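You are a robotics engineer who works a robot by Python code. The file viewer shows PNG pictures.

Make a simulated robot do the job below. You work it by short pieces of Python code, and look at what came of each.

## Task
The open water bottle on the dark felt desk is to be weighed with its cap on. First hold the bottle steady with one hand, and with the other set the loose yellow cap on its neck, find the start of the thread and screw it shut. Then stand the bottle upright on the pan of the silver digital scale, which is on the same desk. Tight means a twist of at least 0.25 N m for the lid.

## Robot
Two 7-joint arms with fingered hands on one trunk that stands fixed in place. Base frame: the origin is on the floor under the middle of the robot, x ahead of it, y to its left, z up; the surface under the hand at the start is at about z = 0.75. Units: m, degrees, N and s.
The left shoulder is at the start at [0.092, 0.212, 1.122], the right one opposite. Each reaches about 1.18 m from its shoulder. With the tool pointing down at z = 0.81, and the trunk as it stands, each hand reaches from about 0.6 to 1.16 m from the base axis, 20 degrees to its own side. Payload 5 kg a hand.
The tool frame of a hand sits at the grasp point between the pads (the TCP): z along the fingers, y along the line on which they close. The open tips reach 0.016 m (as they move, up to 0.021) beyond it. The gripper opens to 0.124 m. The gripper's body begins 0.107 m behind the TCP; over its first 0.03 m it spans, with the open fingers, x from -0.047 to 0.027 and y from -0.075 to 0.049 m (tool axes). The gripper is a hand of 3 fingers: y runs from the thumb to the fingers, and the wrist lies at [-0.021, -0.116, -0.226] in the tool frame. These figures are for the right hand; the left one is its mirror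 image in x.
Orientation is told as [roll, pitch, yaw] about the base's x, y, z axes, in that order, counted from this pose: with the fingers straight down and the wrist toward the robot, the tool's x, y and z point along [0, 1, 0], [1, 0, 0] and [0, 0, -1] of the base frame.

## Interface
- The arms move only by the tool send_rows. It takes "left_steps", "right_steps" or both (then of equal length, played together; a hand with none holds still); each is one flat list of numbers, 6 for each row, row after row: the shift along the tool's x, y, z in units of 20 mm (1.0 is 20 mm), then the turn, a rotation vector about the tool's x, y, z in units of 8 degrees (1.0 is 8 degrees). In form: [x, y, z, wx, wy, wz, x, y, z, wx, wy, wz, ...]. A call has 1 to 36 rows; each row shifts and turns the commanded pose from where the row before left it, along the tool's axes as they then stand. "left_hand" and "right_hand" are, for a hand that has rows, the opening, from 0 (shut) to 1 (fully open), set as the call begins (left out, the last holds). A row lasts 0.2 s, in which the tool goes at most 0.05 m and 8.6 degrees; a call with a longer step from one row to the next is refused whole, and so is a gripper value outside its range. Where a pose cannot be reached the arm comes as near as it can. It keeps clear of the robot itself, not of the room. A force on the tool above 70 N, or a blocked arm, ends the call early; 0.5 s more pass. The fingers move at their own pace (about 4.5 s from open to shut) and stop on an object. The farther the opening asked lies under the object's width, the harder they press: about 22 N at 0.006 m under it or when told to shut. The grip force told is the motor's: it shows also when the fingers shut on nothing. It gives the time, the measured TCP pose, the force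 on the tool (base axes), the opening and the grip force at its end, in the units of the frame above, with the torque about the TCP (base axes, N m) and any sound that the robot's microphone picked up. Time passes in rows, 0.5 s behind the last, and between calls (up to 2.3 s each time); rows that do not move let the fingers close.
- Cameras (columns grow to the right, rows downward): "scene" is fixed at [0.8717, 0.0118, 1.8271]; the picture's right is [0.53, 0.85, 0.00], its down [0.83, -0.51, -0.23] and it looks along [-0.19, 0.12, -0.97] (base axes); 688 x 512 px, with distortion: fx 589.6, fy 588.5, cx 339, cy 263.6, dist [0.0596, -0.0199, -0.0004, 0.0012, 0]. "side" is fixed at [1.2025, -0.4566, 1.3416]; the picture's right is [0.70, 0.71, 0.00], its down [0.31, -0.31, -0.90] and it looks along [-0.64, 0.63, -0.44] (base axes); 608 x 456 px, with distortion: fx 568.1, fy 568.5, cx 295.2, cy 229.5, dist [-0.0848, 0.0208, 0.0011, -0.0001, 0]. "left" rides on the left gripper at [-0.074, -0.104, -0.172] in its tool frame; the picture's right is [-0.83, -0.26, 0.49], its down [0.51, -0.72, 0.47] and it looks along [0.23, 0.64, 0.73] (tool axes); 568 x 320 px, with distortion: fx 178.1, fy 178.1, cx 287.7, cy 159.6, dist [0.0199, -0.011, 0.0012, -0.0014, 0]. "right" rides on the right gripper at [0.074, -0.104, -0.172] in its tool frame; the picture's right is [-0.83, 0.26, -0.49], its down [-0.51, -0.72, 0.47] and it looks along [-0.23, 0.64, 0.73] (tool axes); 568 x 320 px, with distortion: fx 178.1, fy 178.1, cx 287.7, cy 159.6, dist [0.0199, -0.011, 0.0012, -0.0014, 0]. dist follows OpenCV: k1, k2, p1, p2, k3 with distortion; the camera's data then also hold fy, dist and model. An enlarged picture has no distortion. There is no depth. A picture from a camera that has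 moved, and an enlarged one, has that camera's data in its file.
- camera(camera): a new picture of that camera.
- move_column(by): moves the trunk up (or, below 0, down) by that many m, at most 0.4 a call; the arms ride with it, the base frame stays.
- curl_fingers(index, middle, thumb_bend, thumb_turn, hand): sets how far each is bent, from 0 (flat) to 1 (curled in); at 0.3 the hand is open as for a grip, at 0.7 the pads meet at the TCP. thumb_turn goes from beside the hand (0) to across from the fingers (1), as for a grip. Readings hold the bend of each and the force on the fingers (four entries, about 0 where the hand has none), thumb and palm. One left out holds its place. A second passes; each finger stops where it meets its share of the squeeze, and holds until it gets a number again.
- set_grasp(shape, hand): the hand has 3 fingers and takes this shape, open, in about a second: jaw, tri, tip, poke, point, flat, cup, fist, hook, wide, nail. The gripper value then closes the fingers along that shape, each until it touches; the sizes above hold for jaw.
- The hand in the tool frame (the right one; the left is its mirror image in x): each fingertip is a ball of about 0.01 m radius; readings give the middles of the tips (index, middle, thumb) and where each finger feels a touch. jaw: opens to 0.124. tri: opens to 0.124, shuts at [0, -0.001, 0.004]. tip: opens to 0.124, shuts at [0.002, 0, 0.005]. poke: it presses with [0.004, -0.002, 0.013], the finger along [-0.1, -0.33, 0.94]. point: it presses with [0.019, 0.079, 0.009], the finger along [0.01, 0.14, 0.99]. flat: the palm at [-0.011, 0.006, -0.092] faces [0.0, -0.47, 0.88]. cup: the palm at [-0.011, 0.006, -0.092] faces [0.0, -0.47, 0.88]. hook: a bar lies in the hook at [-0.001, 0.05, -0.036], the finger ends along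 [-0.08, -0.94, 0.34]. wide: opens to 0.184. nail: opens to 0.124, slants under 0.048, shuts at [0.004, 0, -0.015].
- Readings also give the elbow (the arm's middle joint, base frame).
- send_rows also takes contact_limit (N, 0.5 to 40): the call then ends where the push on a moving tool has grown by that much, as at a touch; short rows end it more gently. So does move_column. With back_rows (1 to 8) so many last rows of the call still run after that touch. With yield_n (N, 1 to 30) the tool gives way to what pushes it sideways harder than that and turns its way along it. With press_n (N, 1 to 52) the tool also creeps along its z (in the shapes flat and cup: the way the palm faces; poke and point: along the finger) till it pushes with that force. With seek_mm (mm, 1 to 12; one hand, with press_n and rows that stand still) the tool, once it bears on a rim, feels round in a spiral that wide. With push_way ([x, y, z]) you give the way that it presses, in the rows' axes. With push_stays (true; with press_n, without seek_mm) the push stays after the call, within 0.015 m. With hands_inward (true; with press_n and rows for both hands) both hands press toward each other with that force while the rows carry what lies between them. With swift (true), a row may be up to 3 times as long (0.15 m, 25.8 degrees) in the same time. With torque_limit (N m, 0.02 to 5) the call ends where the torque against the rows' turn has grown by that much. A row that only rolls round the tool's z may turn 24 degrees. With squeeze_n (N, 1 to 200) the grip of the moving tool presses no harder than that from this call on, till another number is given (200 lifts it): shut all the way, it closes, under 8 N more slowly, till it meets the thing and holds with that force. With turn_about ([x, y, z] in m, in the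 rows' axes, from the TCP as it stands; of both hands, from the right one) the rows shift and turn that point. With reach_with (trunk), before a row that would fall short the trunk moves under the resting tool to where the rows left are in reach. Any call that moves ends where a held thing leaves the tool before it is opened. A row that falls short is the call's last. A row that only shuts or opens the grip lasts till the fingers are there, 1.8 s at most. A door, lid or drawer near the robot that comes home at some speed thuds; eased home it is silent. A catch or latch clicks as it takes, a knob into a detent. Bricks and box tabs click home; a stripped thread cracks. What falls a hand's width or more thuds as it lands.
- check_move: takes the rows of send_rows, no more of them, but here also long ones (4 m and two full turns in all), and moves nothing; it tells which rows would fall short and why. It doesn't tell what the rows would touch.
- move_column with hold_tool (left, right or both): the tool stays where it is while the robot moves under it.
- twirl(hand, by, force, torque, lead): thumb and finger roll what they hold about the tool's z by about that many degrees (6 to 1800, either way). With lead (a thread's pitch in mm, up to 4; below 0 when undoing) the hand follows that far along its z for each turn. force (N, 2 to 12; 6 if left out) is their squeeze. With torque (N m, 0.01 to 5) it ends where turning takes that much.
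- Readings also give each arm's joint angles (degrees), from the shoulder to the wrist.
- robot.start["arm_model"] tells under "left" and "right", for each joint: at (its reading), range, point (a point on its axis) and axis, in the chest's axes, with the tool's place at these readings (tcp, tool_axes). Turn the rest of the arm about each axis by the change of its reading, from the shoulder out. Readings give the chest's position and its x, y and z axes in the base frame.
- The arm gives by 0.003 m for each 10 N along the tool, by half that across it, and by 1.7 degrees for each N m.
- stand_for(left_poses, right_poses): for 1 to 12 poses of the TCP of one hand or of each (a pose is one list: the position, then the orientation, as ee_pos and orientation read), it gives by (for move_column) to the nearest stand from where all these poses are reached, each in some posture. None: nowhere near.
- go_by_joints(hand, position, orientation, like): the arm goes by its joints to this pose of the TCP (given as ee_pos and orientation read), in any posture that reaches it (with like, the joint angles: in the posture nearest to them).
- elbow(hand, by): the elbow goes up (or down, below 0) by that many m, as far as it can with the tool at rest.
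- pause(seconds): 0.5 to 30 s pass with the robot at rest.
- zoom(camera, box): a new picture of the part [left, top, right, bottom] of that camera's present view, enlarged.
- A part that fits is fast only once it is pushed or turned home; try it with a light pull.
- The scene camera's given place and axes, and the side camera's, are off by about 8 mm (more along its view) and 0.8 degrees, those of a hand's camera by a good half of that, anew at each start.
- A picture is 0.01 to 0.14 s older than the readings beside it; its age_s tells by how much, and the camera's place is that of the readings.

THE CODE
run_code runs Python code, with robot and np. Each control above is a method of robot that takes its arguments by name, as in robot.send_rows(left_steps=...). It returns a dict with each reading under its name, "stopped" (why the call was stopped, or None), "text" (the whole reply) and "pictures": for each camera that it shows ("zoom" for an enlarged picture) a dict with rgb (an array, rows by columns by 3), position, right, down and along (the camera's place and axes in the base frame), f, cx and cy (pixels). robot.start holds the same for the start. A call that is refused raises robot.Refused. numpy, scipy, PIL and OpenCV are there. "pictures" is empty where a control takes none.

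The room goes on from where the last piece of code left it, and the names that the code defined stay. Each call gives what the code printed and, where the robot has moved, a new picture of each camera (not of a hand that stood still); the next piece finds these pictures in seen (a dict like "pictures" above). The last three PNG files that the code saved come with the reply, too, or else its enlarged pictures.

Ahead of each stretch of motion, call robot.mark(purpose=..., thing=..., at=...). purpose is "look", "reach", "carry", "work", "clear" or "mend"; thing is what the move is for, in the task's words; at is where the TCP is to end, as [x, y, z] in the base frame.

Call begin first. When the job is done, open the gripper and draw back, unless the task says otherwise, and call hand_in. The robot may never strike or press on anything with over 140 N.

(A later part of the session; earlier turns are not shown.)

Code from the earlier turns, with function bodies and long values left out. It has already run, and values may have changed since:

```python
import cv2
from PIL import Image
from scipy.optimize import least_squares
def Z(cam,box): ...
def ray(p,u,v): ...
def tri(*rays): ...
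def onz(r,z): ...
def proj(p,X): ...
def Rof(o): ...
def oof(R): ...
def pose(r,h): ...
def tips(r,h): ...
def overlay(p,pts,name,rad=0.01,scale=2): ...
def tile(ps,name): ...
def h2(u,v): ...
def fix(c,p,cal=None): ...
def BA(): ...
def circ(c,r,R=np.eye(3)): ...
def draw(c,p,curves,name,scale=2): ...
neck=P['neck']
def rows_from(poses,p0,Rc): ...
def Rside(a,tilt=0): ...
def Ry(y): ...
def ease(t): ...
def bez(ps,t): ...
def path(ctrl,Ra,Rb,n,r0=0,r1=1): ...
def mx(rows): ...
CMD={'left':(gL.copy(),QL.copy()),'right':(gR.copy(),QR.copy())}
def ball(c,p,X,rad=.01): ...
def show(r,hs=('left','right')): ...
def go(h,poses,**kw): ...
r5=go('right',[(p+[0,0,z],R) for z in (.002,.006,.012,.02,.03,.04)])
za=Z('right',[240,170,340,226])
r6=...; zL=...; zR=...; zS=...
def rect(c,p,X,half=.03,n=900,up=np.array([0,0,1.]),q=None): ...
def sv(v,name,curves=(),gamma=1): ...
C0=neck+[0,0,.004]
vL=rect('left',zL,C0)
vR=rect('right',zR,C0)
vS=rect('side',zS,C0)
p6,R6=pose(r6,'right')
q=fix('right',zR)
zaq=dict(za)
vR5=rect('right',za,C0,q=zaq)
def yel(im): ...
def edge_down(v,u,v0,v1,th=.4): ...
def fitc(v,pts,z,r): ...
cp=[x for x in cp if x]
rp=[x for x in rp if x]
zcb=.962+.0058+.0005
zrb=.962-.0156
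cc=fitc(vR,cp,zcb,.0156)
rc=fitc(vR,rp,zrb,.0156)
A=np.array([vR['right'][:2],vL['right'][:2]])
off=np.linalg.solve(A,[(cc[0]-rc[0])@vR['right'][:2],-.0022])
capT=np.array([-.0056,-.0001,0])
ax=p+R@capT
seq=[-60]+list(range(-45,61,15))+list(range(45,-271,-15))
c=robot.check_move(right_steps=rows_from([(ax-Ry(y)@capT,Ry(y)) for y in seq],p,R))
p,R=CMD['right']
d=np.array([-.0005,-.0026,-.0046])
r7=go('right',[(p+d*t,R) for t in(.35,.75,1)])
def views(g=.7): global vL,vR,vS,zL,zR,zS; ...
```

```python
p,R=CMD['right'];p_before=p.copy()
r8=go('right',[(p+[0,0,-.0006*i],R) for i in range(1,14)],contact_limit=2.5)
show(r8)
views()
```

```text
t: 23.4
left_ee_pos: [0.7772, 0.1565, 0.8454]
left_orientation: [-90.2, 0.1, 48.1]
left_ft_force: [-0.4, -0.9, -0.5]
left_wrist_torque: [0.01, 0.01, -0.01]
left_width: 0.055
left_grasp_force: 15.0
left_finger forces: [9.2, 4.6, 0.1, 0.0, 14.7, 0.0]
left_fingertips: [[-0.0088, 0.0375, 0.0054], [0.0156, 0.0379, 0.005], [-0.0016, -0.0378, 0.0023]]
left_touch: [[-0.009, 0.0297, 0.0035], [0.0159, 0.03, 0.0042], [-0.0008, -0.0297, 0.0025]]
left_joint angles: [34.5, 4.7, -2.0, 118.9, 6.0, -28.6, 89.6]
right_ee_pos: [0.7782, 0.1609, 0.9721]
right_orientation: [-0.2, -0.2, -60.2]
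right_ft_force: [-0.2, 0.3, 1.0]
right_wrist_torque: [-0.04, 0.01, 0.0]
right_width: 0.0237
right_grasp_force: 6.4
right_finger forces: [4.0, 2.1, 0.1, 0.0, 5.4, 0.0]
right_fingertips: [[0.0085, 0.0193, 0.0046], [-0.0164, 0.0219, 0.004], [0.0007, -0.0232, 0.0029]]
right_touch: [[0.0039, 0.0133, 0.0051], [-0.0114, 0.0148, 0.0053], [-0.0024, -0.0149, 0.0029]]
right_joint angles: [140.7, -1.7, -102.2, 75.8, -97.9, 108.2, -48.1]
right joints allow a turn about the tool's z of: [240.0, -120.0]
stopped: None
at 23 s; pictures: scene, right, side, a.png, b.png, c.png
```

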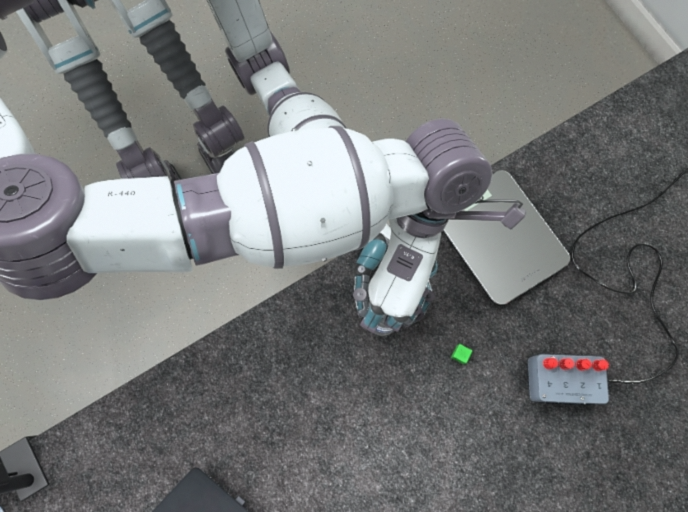

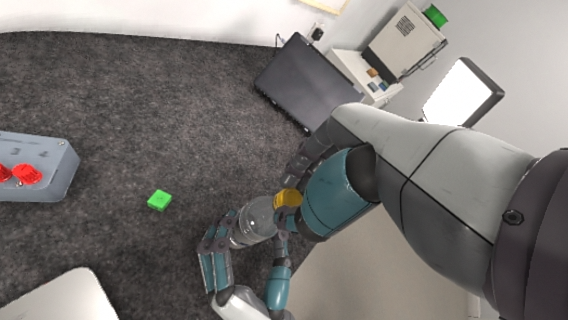

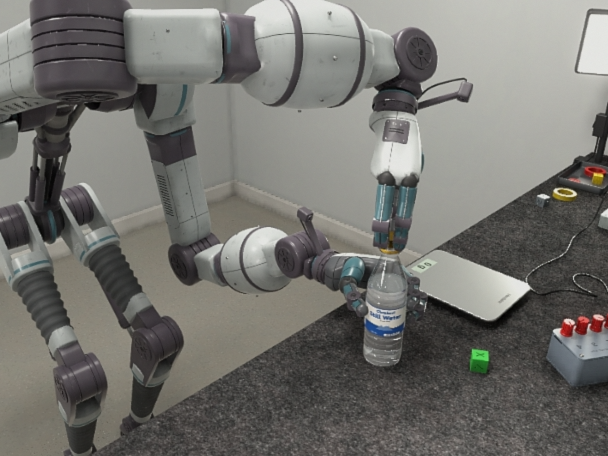

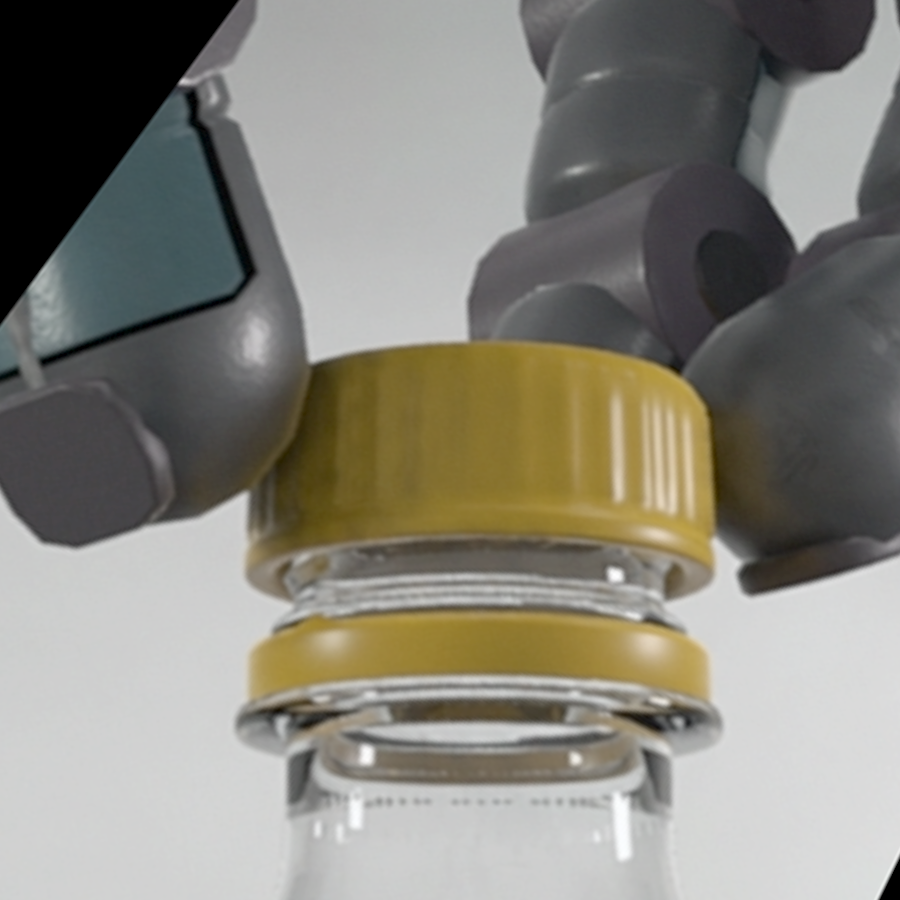

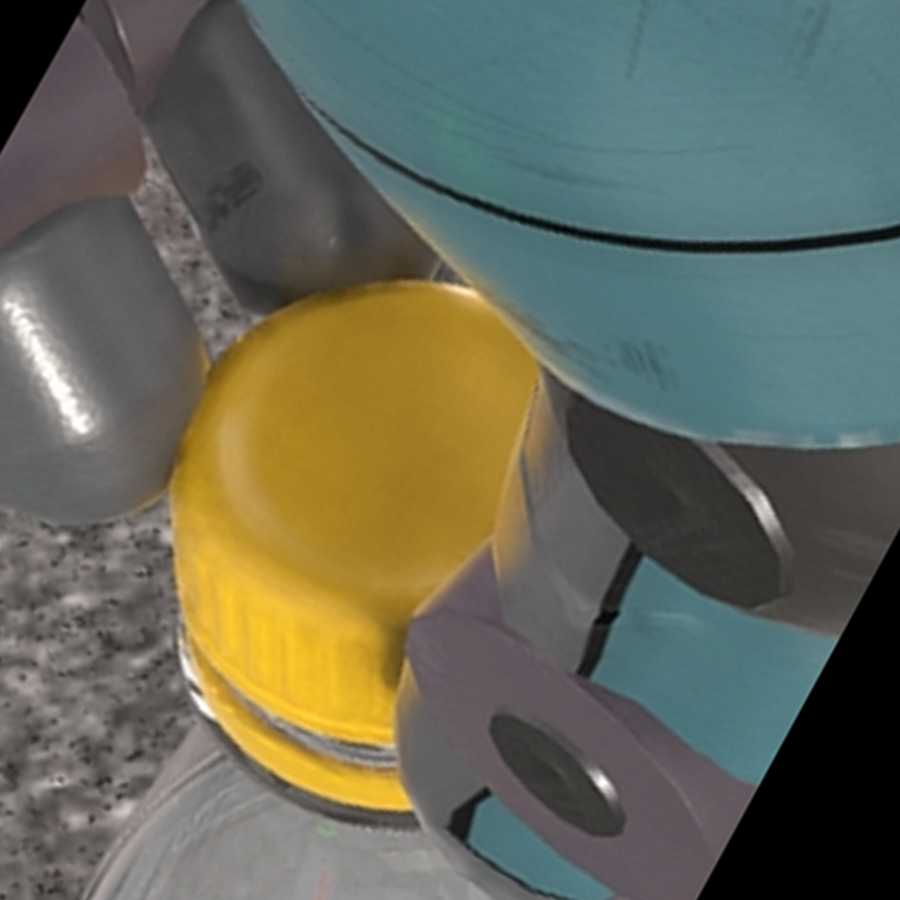

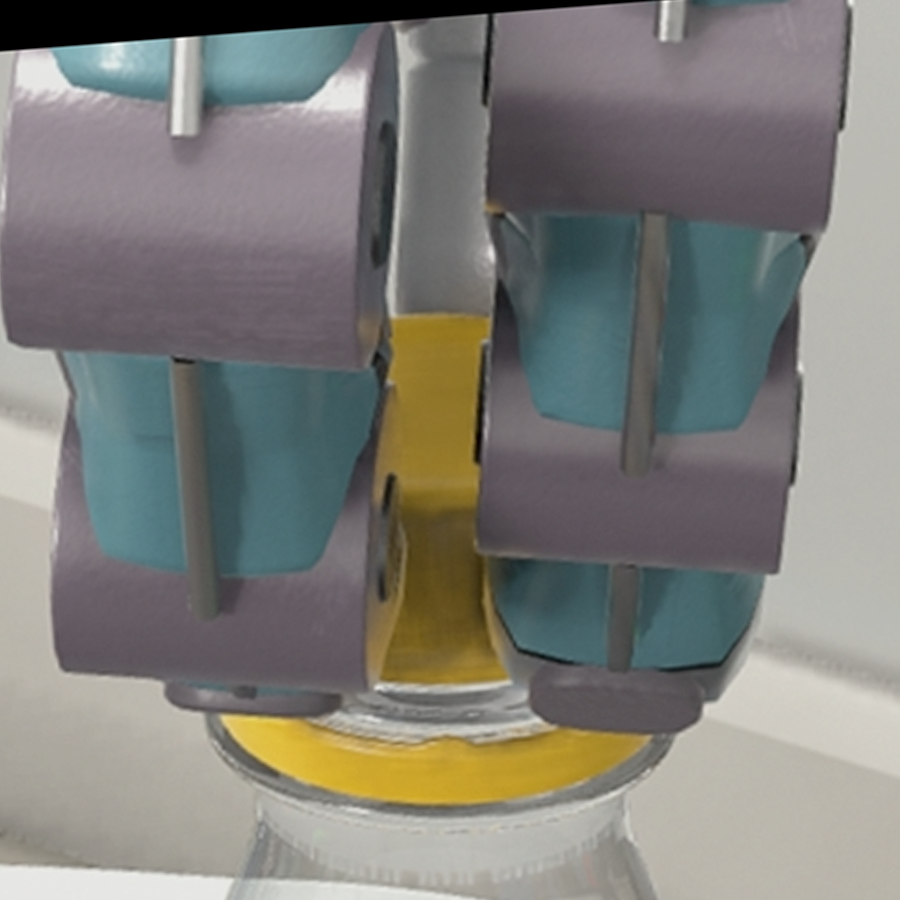

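```python
def turn(steps,pivot,**kw):
    rows=[]
    for s in steps: rows+=[0,0,0,0,0,s/8.]
    r=robot.send_rows(right_steps=[float(x) for x in rows],turn_about=[float(x) for x in pivot],**kw)
    CMD['right']=pose(r,'right')
    return r
robot.mark(purpose='work',thing='yellow cap',at=[float(neck[0]),float(neck[1]),.971])
r9=turn([4,7]+[8.4]*11+[7,4]+[0,0],[-.0056,0,0],press_n=2.5,torque_limit=0.15)
show(r9)
views()
```

```text
t: 27.0
left_ee_pos: [0.7771, 0.1563, 0.8455]
left_orientation: [-90.3, 0.1, 48.1]
left_ft_force: [-0.1, -0.2, -0.6]
left_mean force: [-0.37, -0.05, 0.0]
left_wrist_torque: [0.04, 0.01, -0.02]
left_width: 0.055
left_grasp_force: 14.7
left_finger forces: [9.4, 4.8, 0.0, 0.0, 14.4, 0.1]
left_fingertips: [[-0.0088, 0.0375, 0.0054], [0.0156, 0.0379, 0.005], [-0.0016, -0.0378, 0.0023]]
left_touch: [[-0.0092, 0.0312, 0.0041], [0.0158, 0.0294, 0.0041], [-0.0006, -0.0304, 0.0029]]
left_joint angles: [34.5, 4.8, -2.1, 118.9, 6.1, -28.6, 89.6]
right_ee_pos: [0.7751, 0.1508, 0.9704]
right_orientation: [0.2, -0.2, -174.6]
right_ft_force: [0.0, 0.2, 1.6]
right_mean force: [0.46, 0.53, 2.01]
right_wrist_torque: [0.01, 0.05, 0.01]
right_width: 0.0235
right_grasp_force: 7.4
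right_finger forces: [4.3, 2.2, 0.1, 0.0, 6.8, 0.0]
right_fingertips: [[0.0089, 0.0178, 0.0042], [-0.0164, 0.0219, 0.004], [0.0007, -0.0232, 0.0029]]
right_touch: [[0.0038, 0.0119, 0.0052], [-0.0123, 0.0141, 0.0038], [-0.0011, -0.0146, 0.0042]]
right_joint angles: [142.6, -12.5, -129.0, 38.3, -23.2, 111.0, 37.4]
right joints allow a turn about the tool's z of: [120.0, -230.0]
stopped: None
at 27 s; pictures: scene, right, side, a.png, b.png, c.png
```

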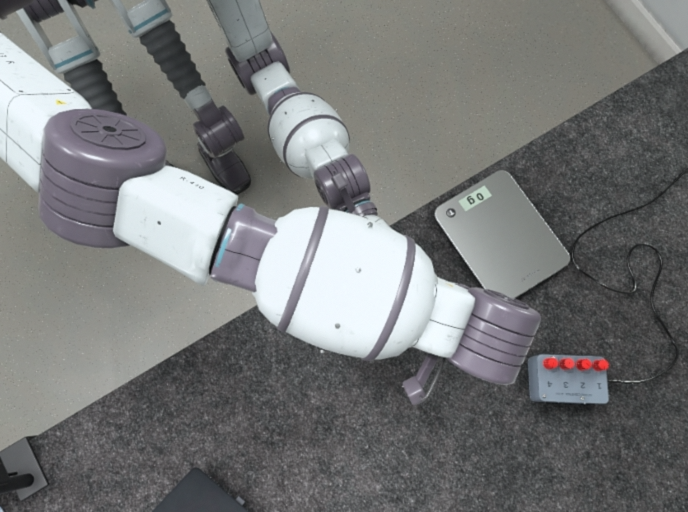

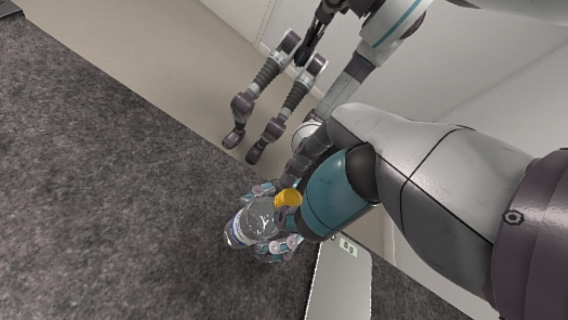

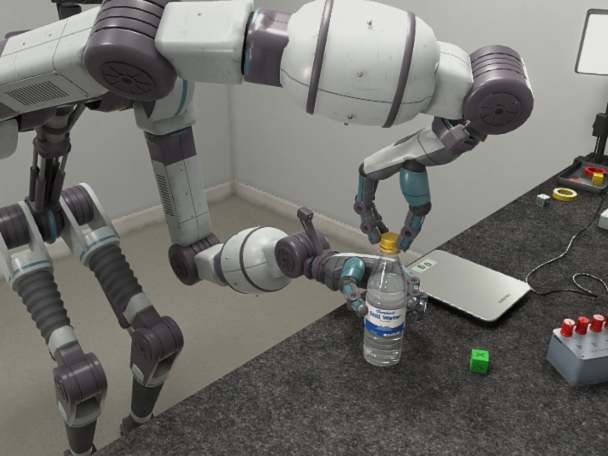

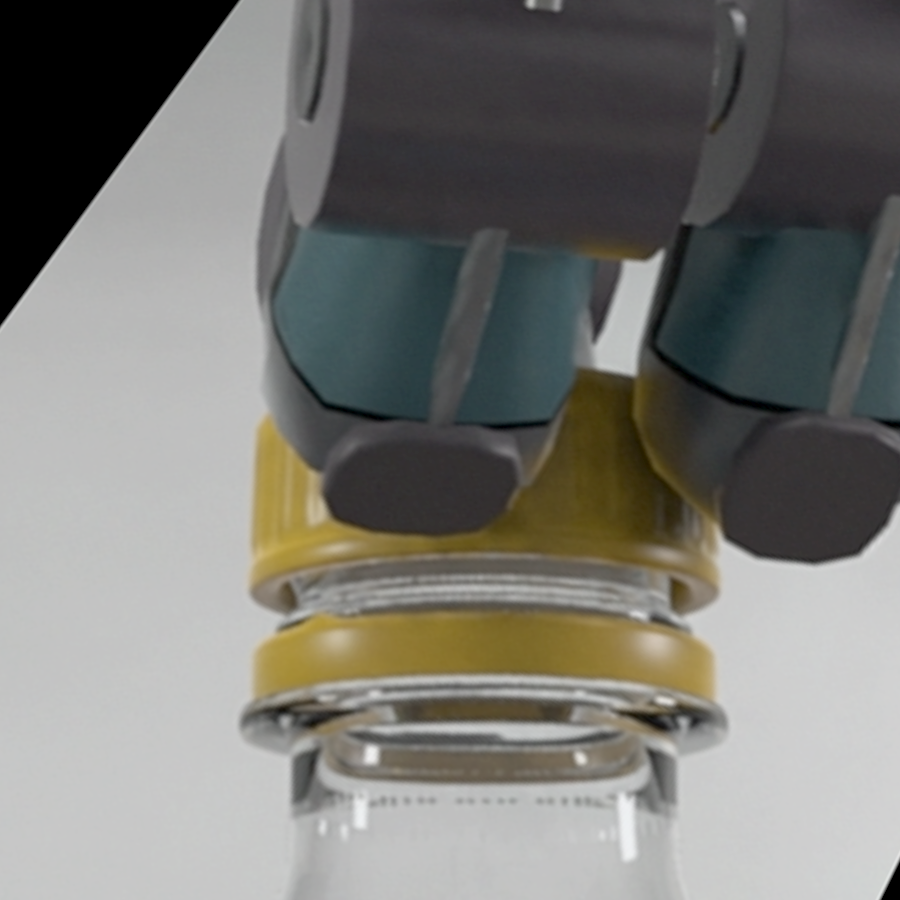

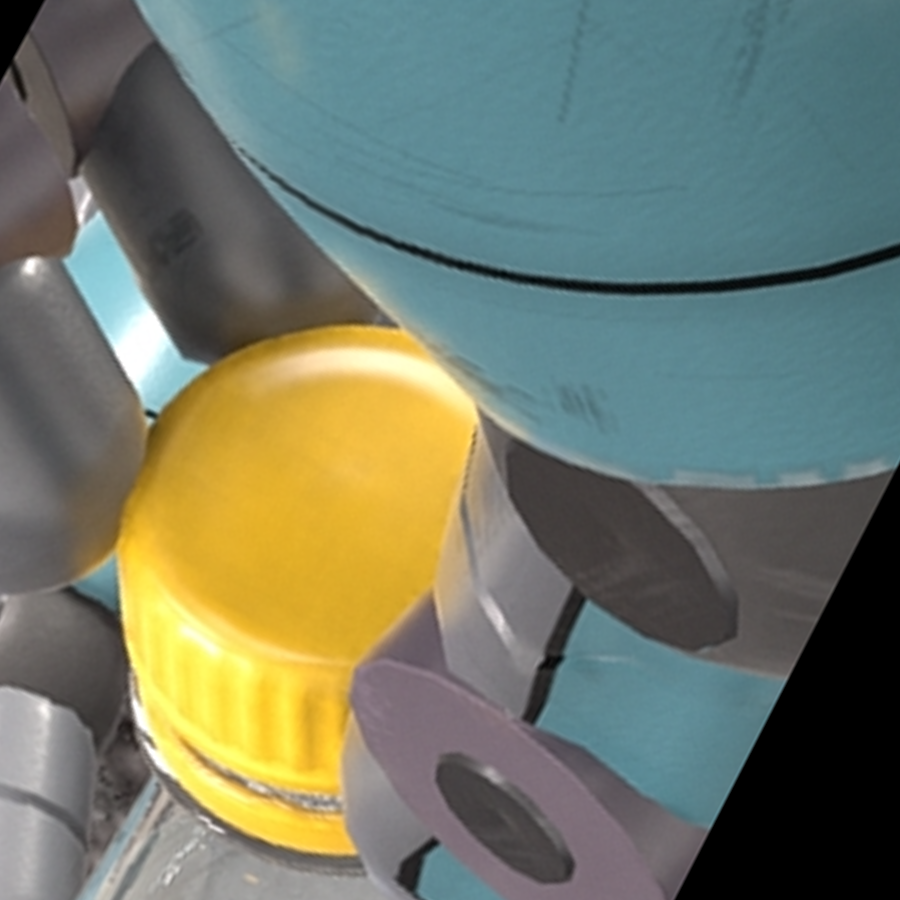

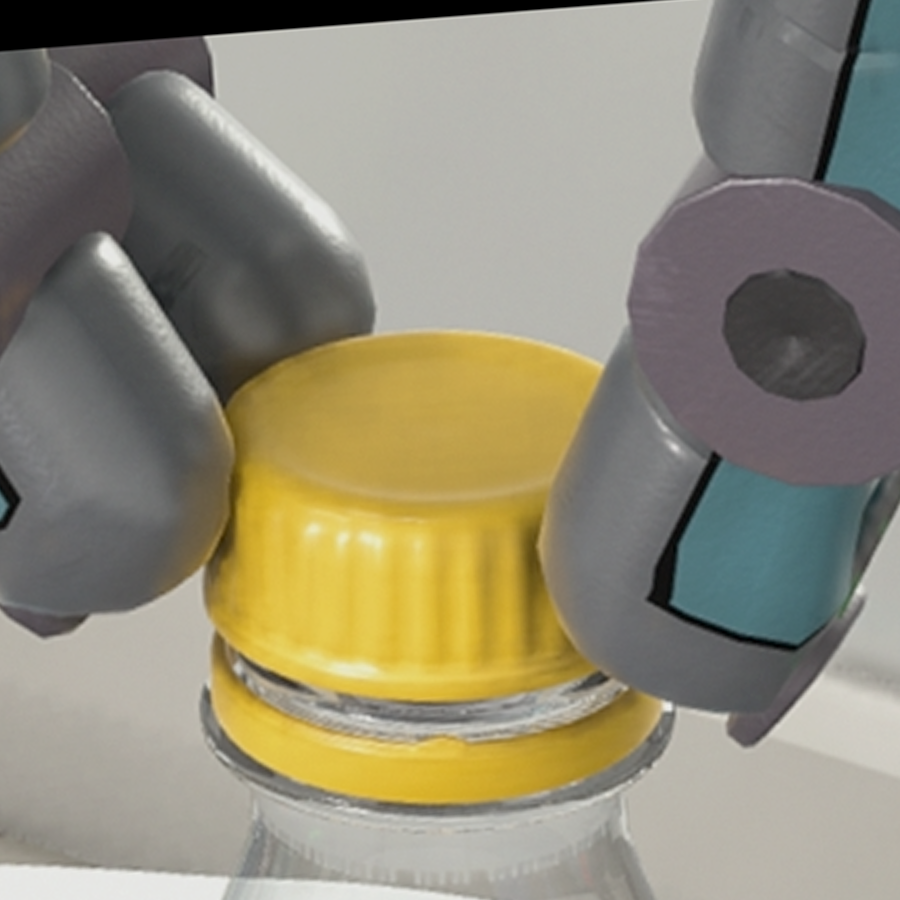

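```python
p,R=pose(r9,'right');capT=np.array([-.0056,-.0003,0]);ax=p+R@capT
c=robot.check_move(right_steps=rows_from([(ax-Ry(y)@capT,Ry(y)) for y in np.arange(-185,-286,-10)],p,R));print(c['text'])
if 'fall short' not in c['text']:
    r10=turn([4,7]+[8.4]*10+[7,4]+[0,0],capT,press_n=2.5,torque_limit=0.15)
    show(r10)
    views()
```

```text
every row is in reach
right fingertips at the last pose, as now bent (base frame): [[0.765, 0.179, 0.965], [0.79, 0.177, 0.966], [0.763, 0.137, 0.967]]
t: 30.5
left_ee_pos: [0.7771, 0.1563, 0.8454]
left_orientation: [-90.1, 0.3, 48.1]
left_ft_force: [0.3, 0.4, 1.2]
left_mean force: [0.27, 0.2, 0.15]
left_wrist_torque: [-0.03, 0.0, 0.0]
left_width: 0.0545
left_grasp_force: 15.3
left_finger forces: [9.6, 5.1, 0.0, 0.0, 14.1, 0.0]
left_fingertips: [[-0.0088, 0.0375, 0.0054], [0.0156, 0.0379, 0.005], [-0.0016, -0.0378, 0.0023]]
left_touch: [[-0.0085, 0.0302, 0.0038], [0.0162, 0.0292, 0.0044], [-0.0012, -0.0298, 0.0032]]
left_joint angles: [34.5, 4.8, -2.0, 118.9, 6.1, -28.6, 89.6]
right_ee_pos: [0.7685, 0.1589, 0.97]
right_orientation: [-0.1, 0.1, 79.0]
right_ft_force: [-0.8, -0.1, 2.7]
right_mean force: [-0.16, 0.3, 1.91]
right_wrist_torque: [0.01, 0.01, 0.01]
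right_width: 0.0244
right_grasp_force: 8.3
right_finger forces: [5.2, 3.3, 0.1, 0.0, 7.3, 0.0]
right_fingertips: [[0.0078, 0.0181, 0.0049], [-0.0152, 0.0223, 0.0038], [0.0007, -0.0232, 0.0029]]
right_touch: [[0.0029, 0.0129, 0.0045], [-0.0115, 0.0155, 0.0046], [-0.0025, -0.0155, 0.004]]
right_joint angles: [163.1, 5.0, -140.3, 85.4, -2.3, 31.9, 121.0]
right joints allow a turn about the tool's z of: [20.0, -340.0]
stopped: None
at 30 s; pictures: scene, right, side, a.png, b.png, c.png
```

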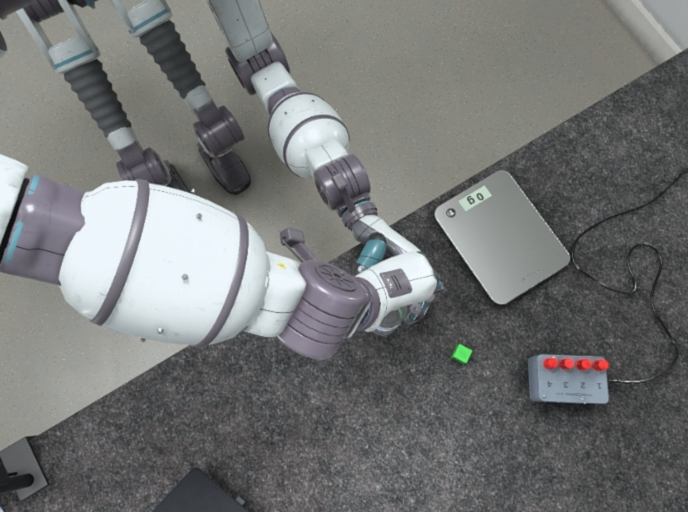

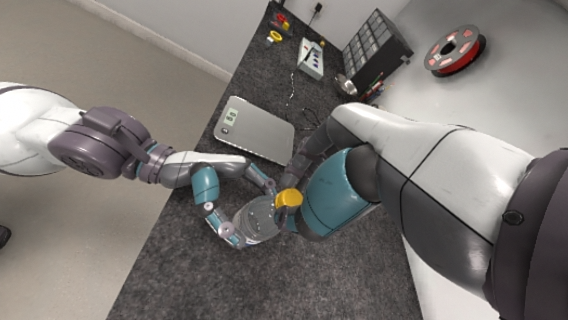

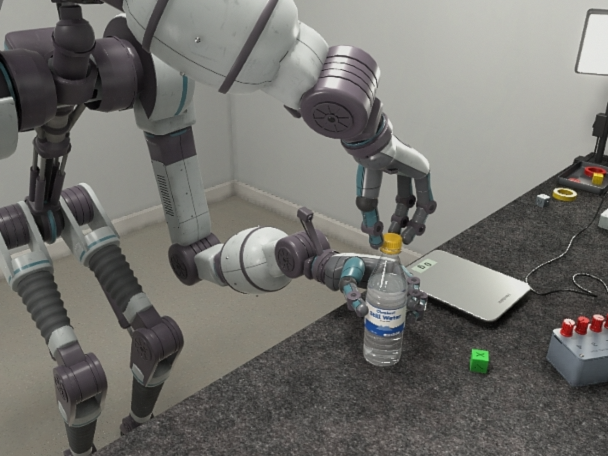

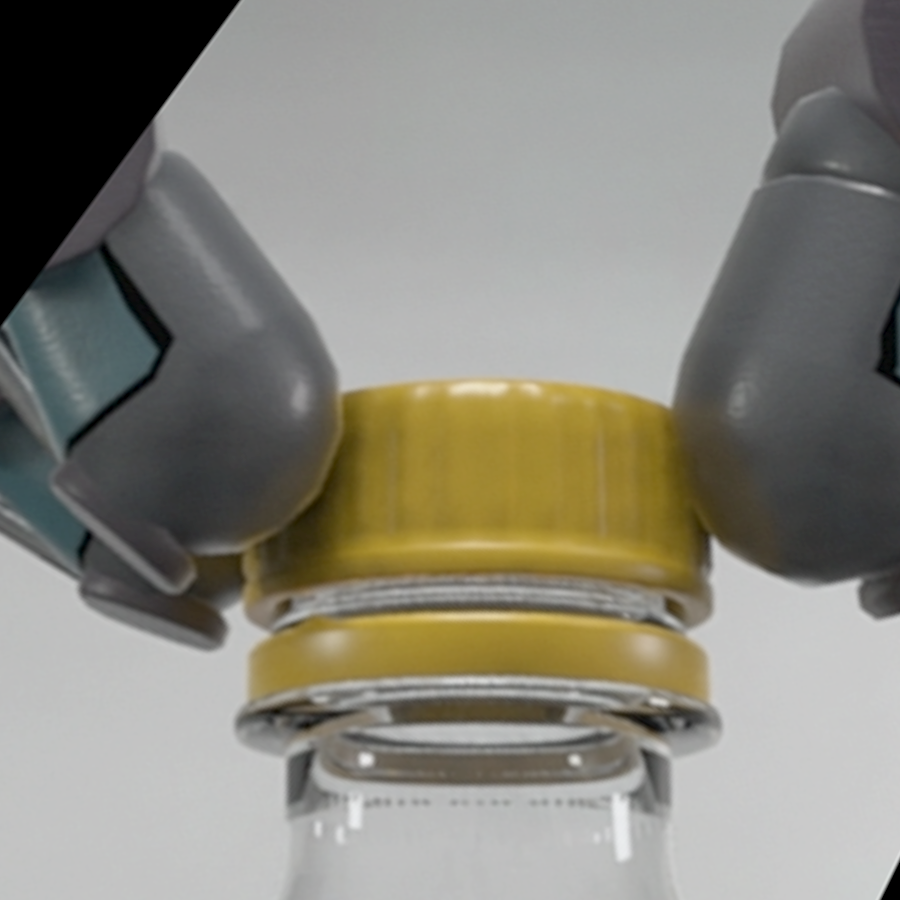

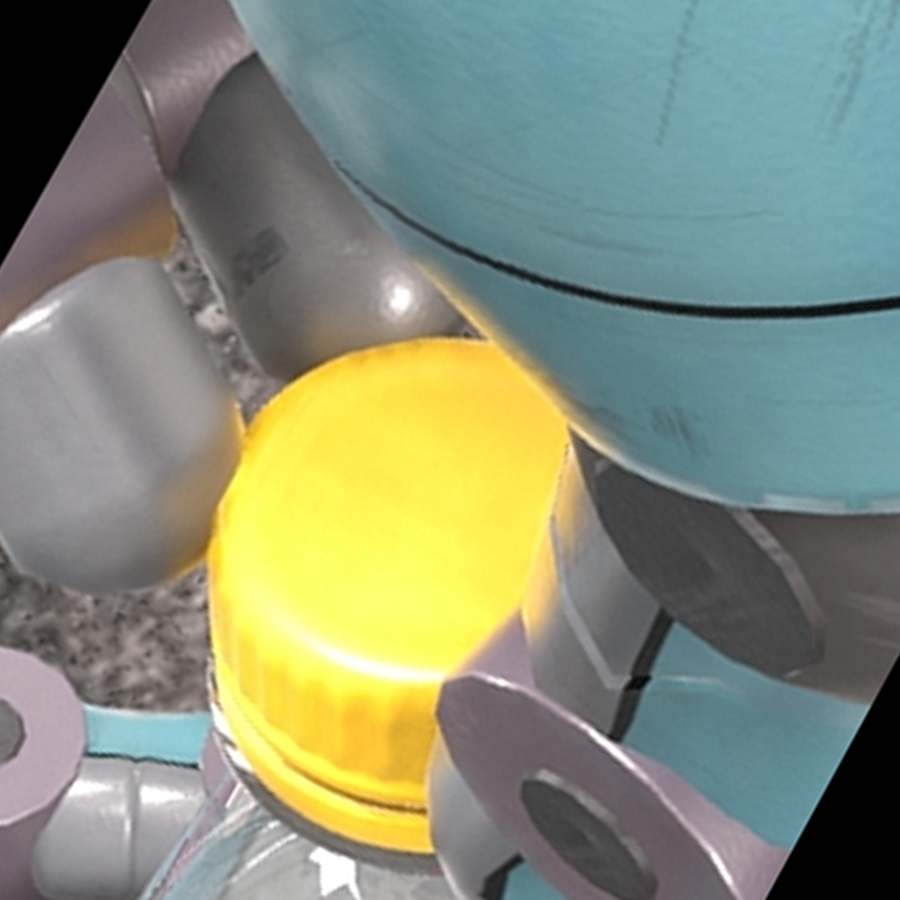

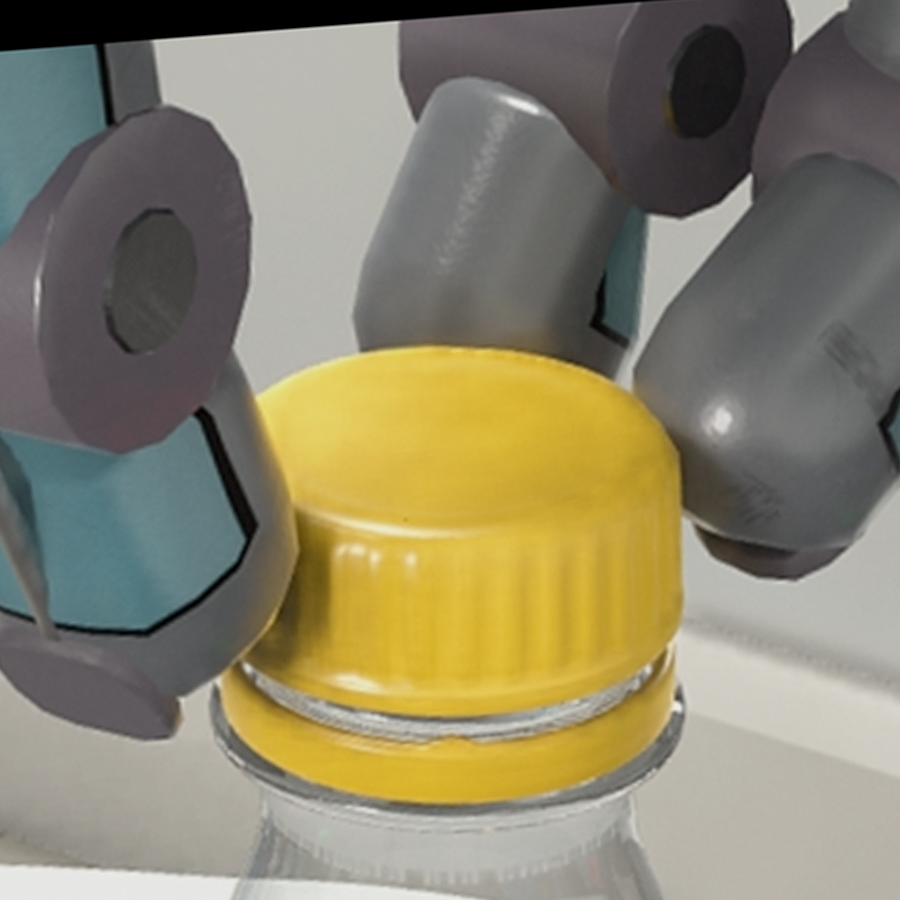

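```python
p,R=pose(r10,'right');ax=p+R@capT
c=robot.check_move(right_steps=rows_from([(ax-Ry(y)@capT,Ry(y)) for y in np.arange(-265,41,15.25)],p,R));print(c['text'])
steps=[7,13]+[18]*15+[14]
rows=[0.]*6
for s in steps: rows+=[0,0,0,0,0,-s/8]
rows+=[-.0008/.02,0,.0016/.02,0,0,-8.4/8]+[-.0006/.02,0,.0013/.02,0,0,-5/8]+[0,0,.0006/.02,0,0,-2/8]
if 'fall short' not in c['text']:
    robot.mark(purpose='work',thing='yellow cap',at=[float(neck[0]),float(neck[1]),.966])
    r11=robot.send_rows(right_steps=[float(x) for x in rows],right_hand=0.37,turn_about=[float(x) for x in capT])
    show(r11);CMD['right']=pose(r11,'right')
    views()
```

```text
every row is in reach
right fingertips at the last pose, as now bent (base frame): [[0.78, 0.18, 0.965], [0.798, 0.165, 0.965], [0.753, 0.147, 0.966]]
t: 36.7
left_ee_pos: [0.7774, 0.1563, 0.8458]
left_orientation: [-90.2, 0.0, 48.0]
left_ft_force: [-0.2, -0.4, 1.9]
left_wrist_torque: [0.04, -0.07, 0.02]
left_width: 0.0537
left_grasp_force: 14.9
left_finger forces: [9.4, 5.0, 0.0, 0.1, 14.4, 0.0]
left_fingertips: [[-0.0076, 0.0371, 0.004], [0.0155, 0.0369, 0.0043], [0.0004, -0.0381, 0.0043]]
left_touch: [[-0.0075, 0.0297, 0.0031], [0.016, 0.0304, 0.0036], [-0.0003, -0.0296, 0.0034]]
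left_joint angles: [34.4, 4.7, -2.0, 118.7, 6.1, -28.3, 89.4]
right_ee_pos: [0.773, 0.1593, 0.9661]
right_orientation: [-0.2, 0.3, 38.5]
right_ft_force: [0.4, -0.3, 0.5]
right_wrist_torque: [0.01, 0.03, 0.01]
right_width: 0.0456
right_grasp_force: 0.0
right_finger forces: [0.0, 0.0, 0.1, 0.0, 0.0, 0.1]
right_fingertips: [[0.0084, 0.0322, 0.0052], [-0.0147, 0.033, 0.0054], [0.0006, -0.0338, 0.0038]]
right_joint angles: [137.6, 20.0, -98.5, 95.8, -103.0, 56.4, -135.7]
right joints allow a turn about the tool's z of: [340.0, -20.0]
stopped: None
at 37 s; pictures: scene, right, side, a.png, b.png, c.png
```

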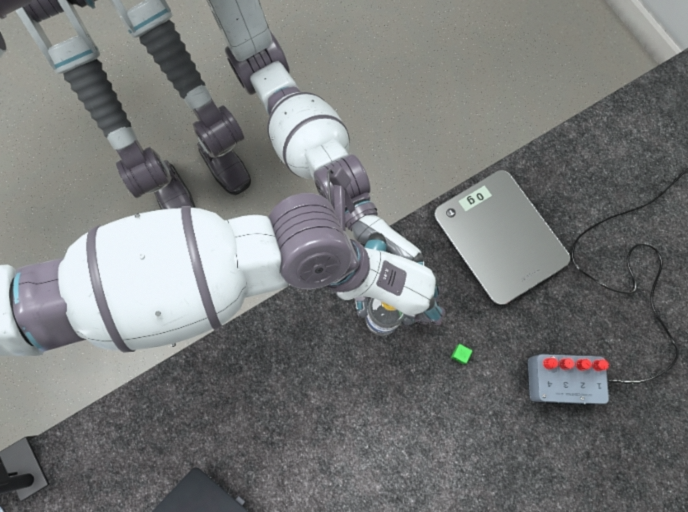

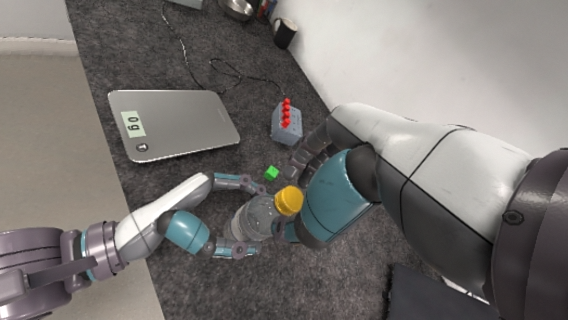

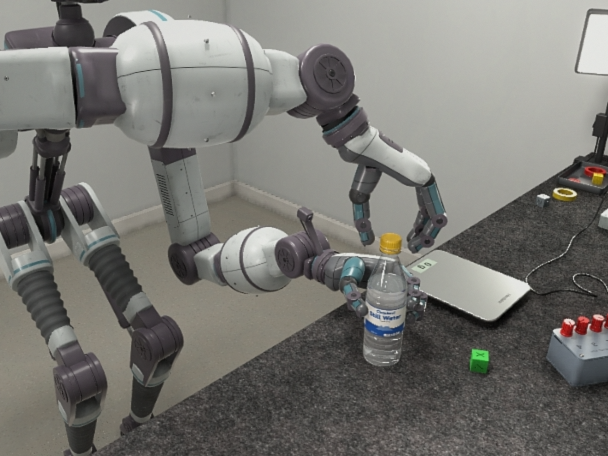

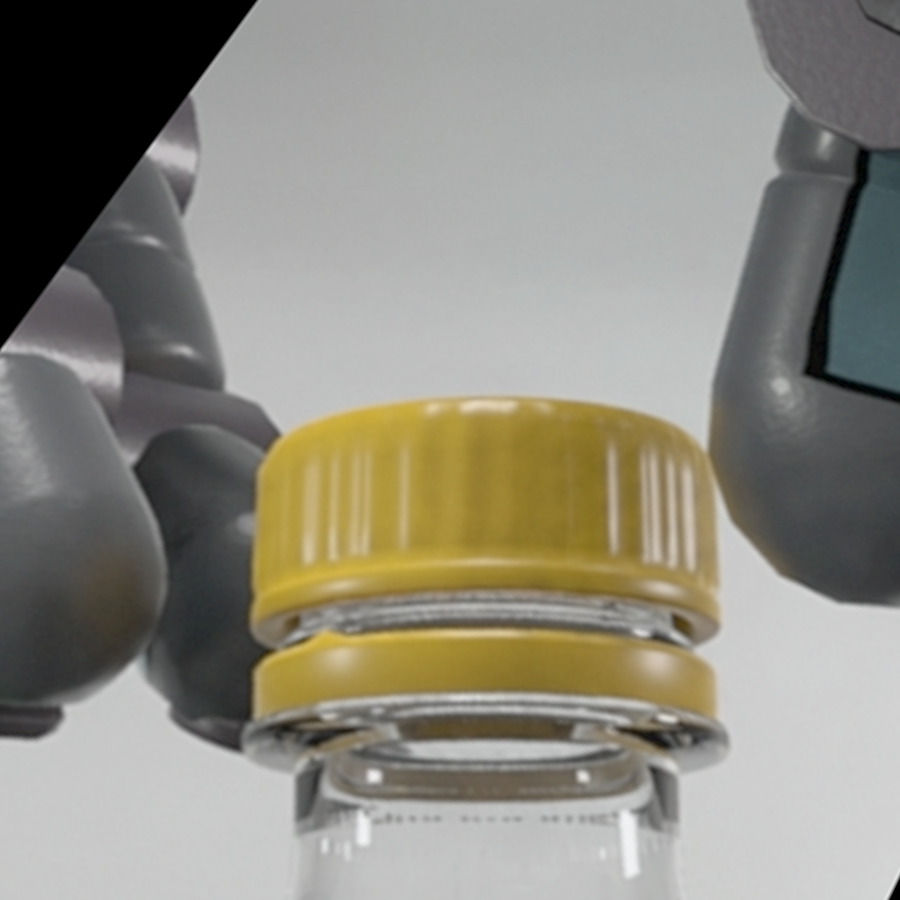

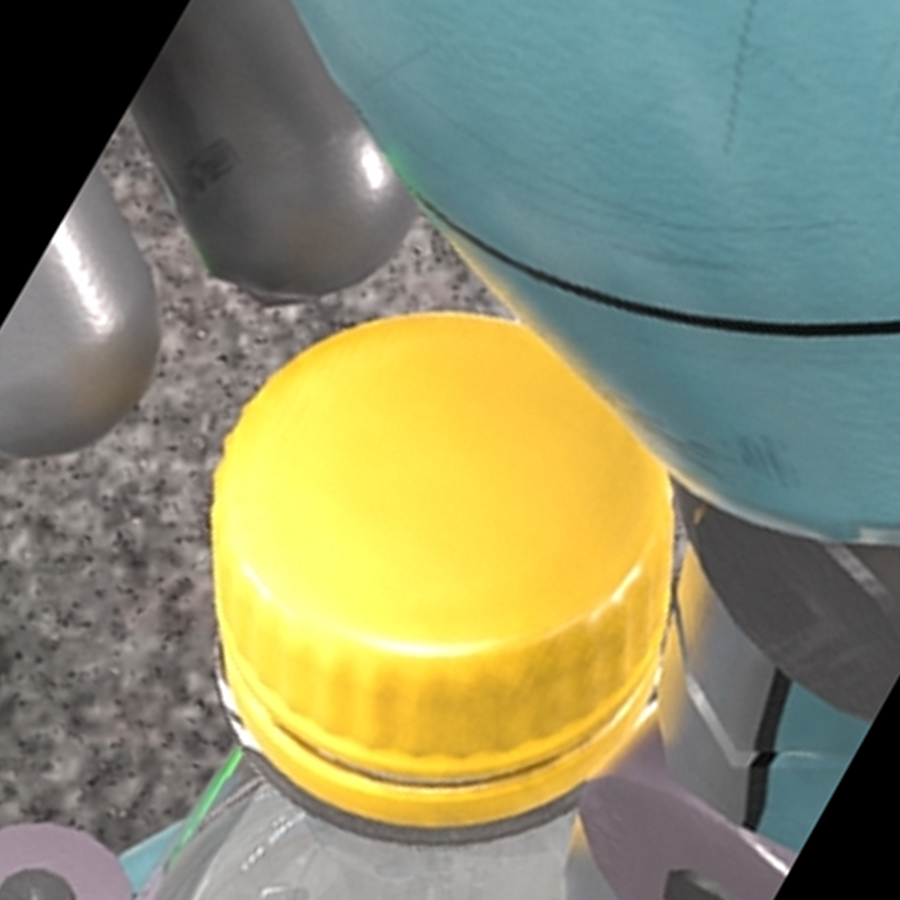

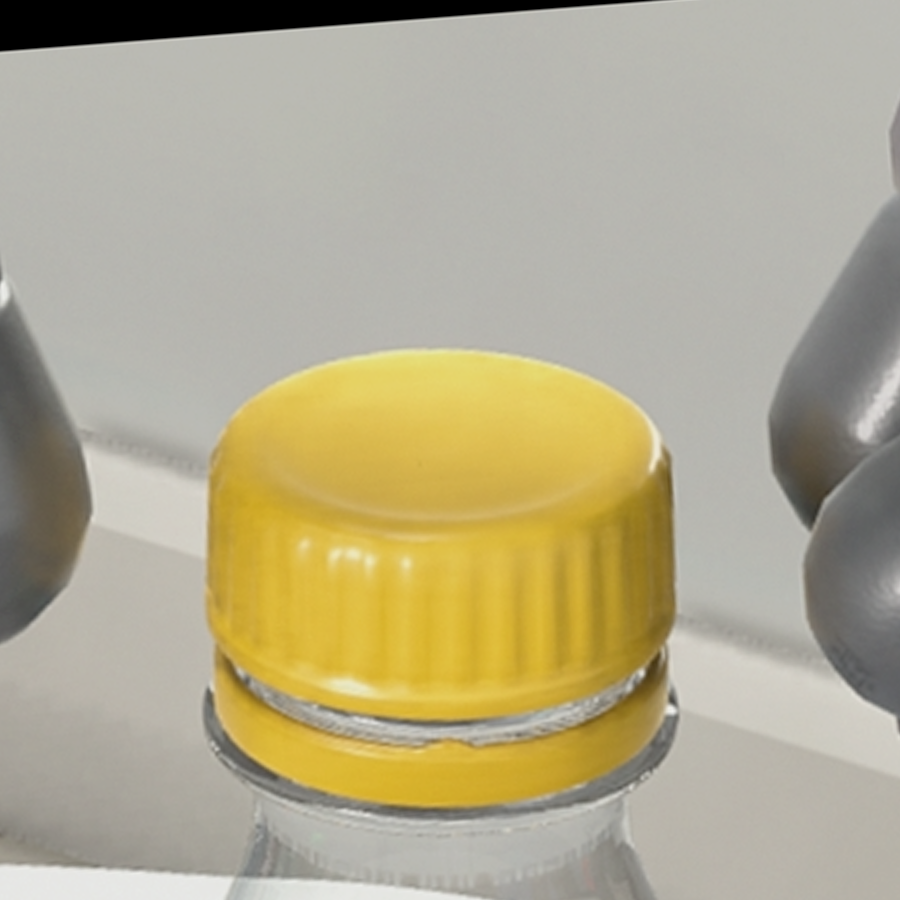

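```python
lab0=Z('side',[350,285,430,345])
r12=robot.send_rows(right_steps=[0.]*6*2,right_hand=0.0,squeeze_n=20)
show(r12)
```

```text
t: 38.5
left_ee_pos: [0.7774, 0.1563, 0.8457]
left_orientation: [-90.2, 0.0, 48.2]
left_ft_force: [0.4, -0.5, 1.2]
left_mean force: [0.61, -0.76, 0.97]
left_wrist_torque: [0.07, -0.1, 0.02]
left_width: 0.054
left_grasp_force: 15.0
left_finger forces: [9.2, 4.9, 0.0, 0.1, 14.4, 0.1]
left_fingertips: [[-0.0076, 0.0371, 0.004], [0.0155, 0.0369, 0.0043], [0.0004, -0.0381, 0.0043]]
left_touch: [[-0.0073, 0.0297, 0.0022], [0.0165, 0.0298, 0.0033], [0.0003, -0.03, 0.0023]]
left_joint angles: [34.4, 4.6, -2.0, 118.7, 6.1, -28.3, 89.4]
right_ee_pos: [0.7719, 0.1607, 0.9661]
right_orientation: [0.0, 0.1, 38.5]
right_ft_force: [0.7, 0.9, -1.5]
right_mean force: [0.19, 0.38, 0.07]
right_wrist_torque: [0.04, -0.05, 0.01]
right_width: 0.0213
right_grasp_force: 13.8
right_finger forces: [8.6, 4.6, 0.0, 0.0, 12.0, 0.1]
right_fingertips: [[0.009, 0.0184, 0.0051], [-0.0167, 0.0199, 0.004], [0.0005, -0.0228, 0.0028]]
right_touch: [[0.0047, 0.0122, 0.0054], [-0.0122, 0.0143, 0.0042], [-0.0018, -0.0162, 0.0037]]
right_joint angles: [137.6, 20.0, -98.4, 95.9, -103.0, 56.4, -135.5]
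right joints allow a turn about the tool's z of: [340.0, -20.0]
stopped: None
at 39 s; pictures: scene, right, side, 097_zoom.png
```

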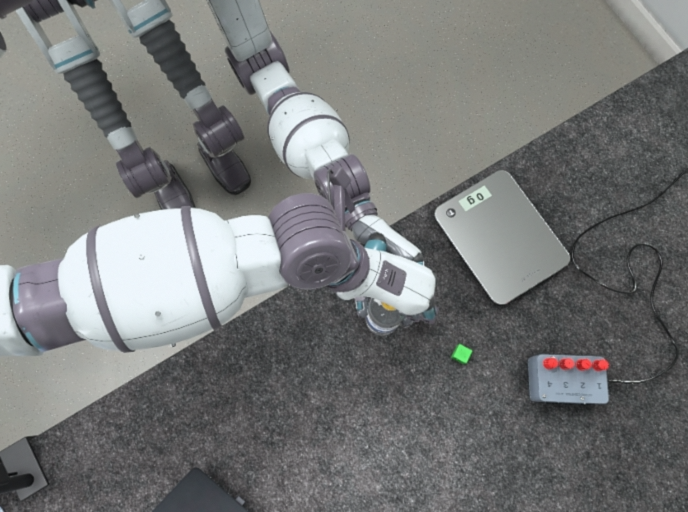

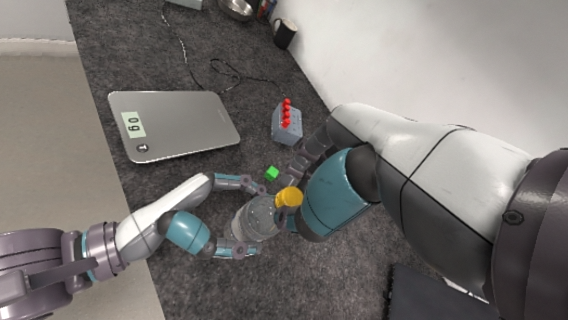

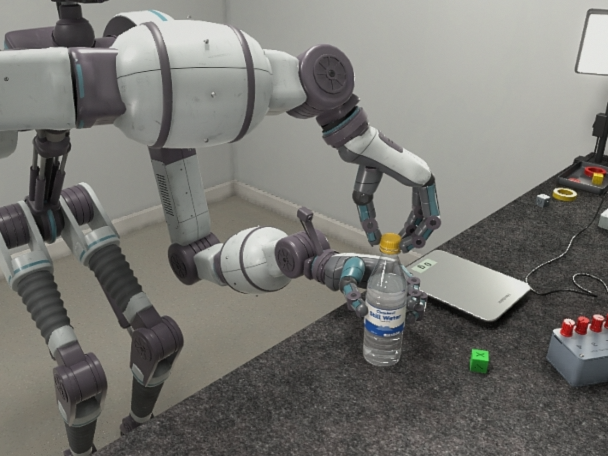

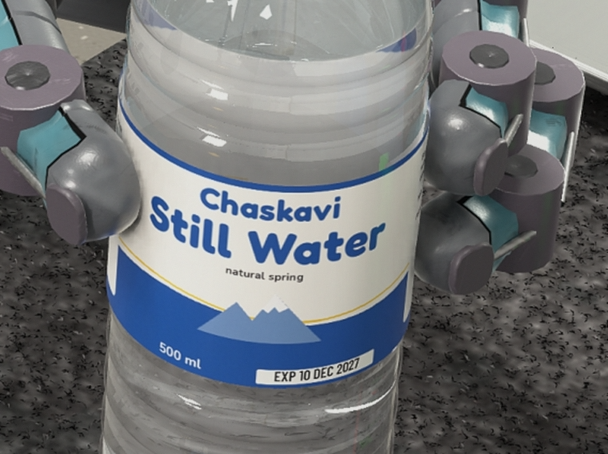

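```python
capT=np.array([-.0046,-.0004,0])
robot.mark(purpose='work',thing='yellow cap',at=[float(neck[0]),float(neck[1]),.963])
r13=turn([4,7]+[8.4]*33+[5],capT,press_n=2.5,torque_limit=0.12)
show(r13)
views()
```

```text
t: 40.5
left_ee_pos: [0.7777, 0.1557, 0.8457]
left_orientation: [-90.2, -0.1, 47.7]
left_ft_force: [0.2, -0.1, 0.6]
left_wrist_torque: [0.04, -0.08, -0.12]
left_width: 0.0541
left_grasp_force: 14.9
left_finger forces: [9.5, 4.9, 0.0, 0.0, 14.7, 0.0]
left_fingertips: [[-0.0076, 0.0371, 0.004], [0.0155, 0.0369, 0.0043], [0.0004, -0.0381, 0.0043]]
left_touch: [[-0.0074, 0.0297, 0.004], [0.0157, 0.0296, 0.003], [0.0003, -0.0302, 0.0026]]
left_joint angles: [34.4, 5.1, -2.2, 118.6, 6.5, -28.0, 89.4]
right_ee_pos: [0.7746, 0.1612, 0.9648]
right_orientation: [0.1, -0.3, -7.4]
right_ft_force: [0.6, 1.5, 1.3]
right_wrist_torque: [0.02, -0.06, 0.13]
right_width: 0.022
right_grasp_force: 19.9
right_finger forces: [13.8, 6.7, 0.0, 0.1, 17.6, 0.0]
right_fingertips: [[0.0093, 0.0159, 0.005], [-0.0167, 0.0199, 0.004], [-0.0027, -0.0228, 0.0036]]
right_touch: [[0.0037, 0.0125, 0.0039], [-0.0117, 0.0132, 0.0046], [-0.0031, -0.0151, 0.0024]]
right_joint angles: [140.9, 11.2, -101.6, 94.6, -112.1, 81.4, -85.9]
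right joints allow a turn about the tool's z of: [290.0, -70.0]
stopped in row 8 (right hand): the torque grew by the amount asked; the commanded pose is now the measured one
stopped: stopped in row 8 (right hand): the torque grew by the amount asked; the commanded pose is now the measured one
at 41 s; pictures: scene, right, side, a.png, b.png, c.png
```

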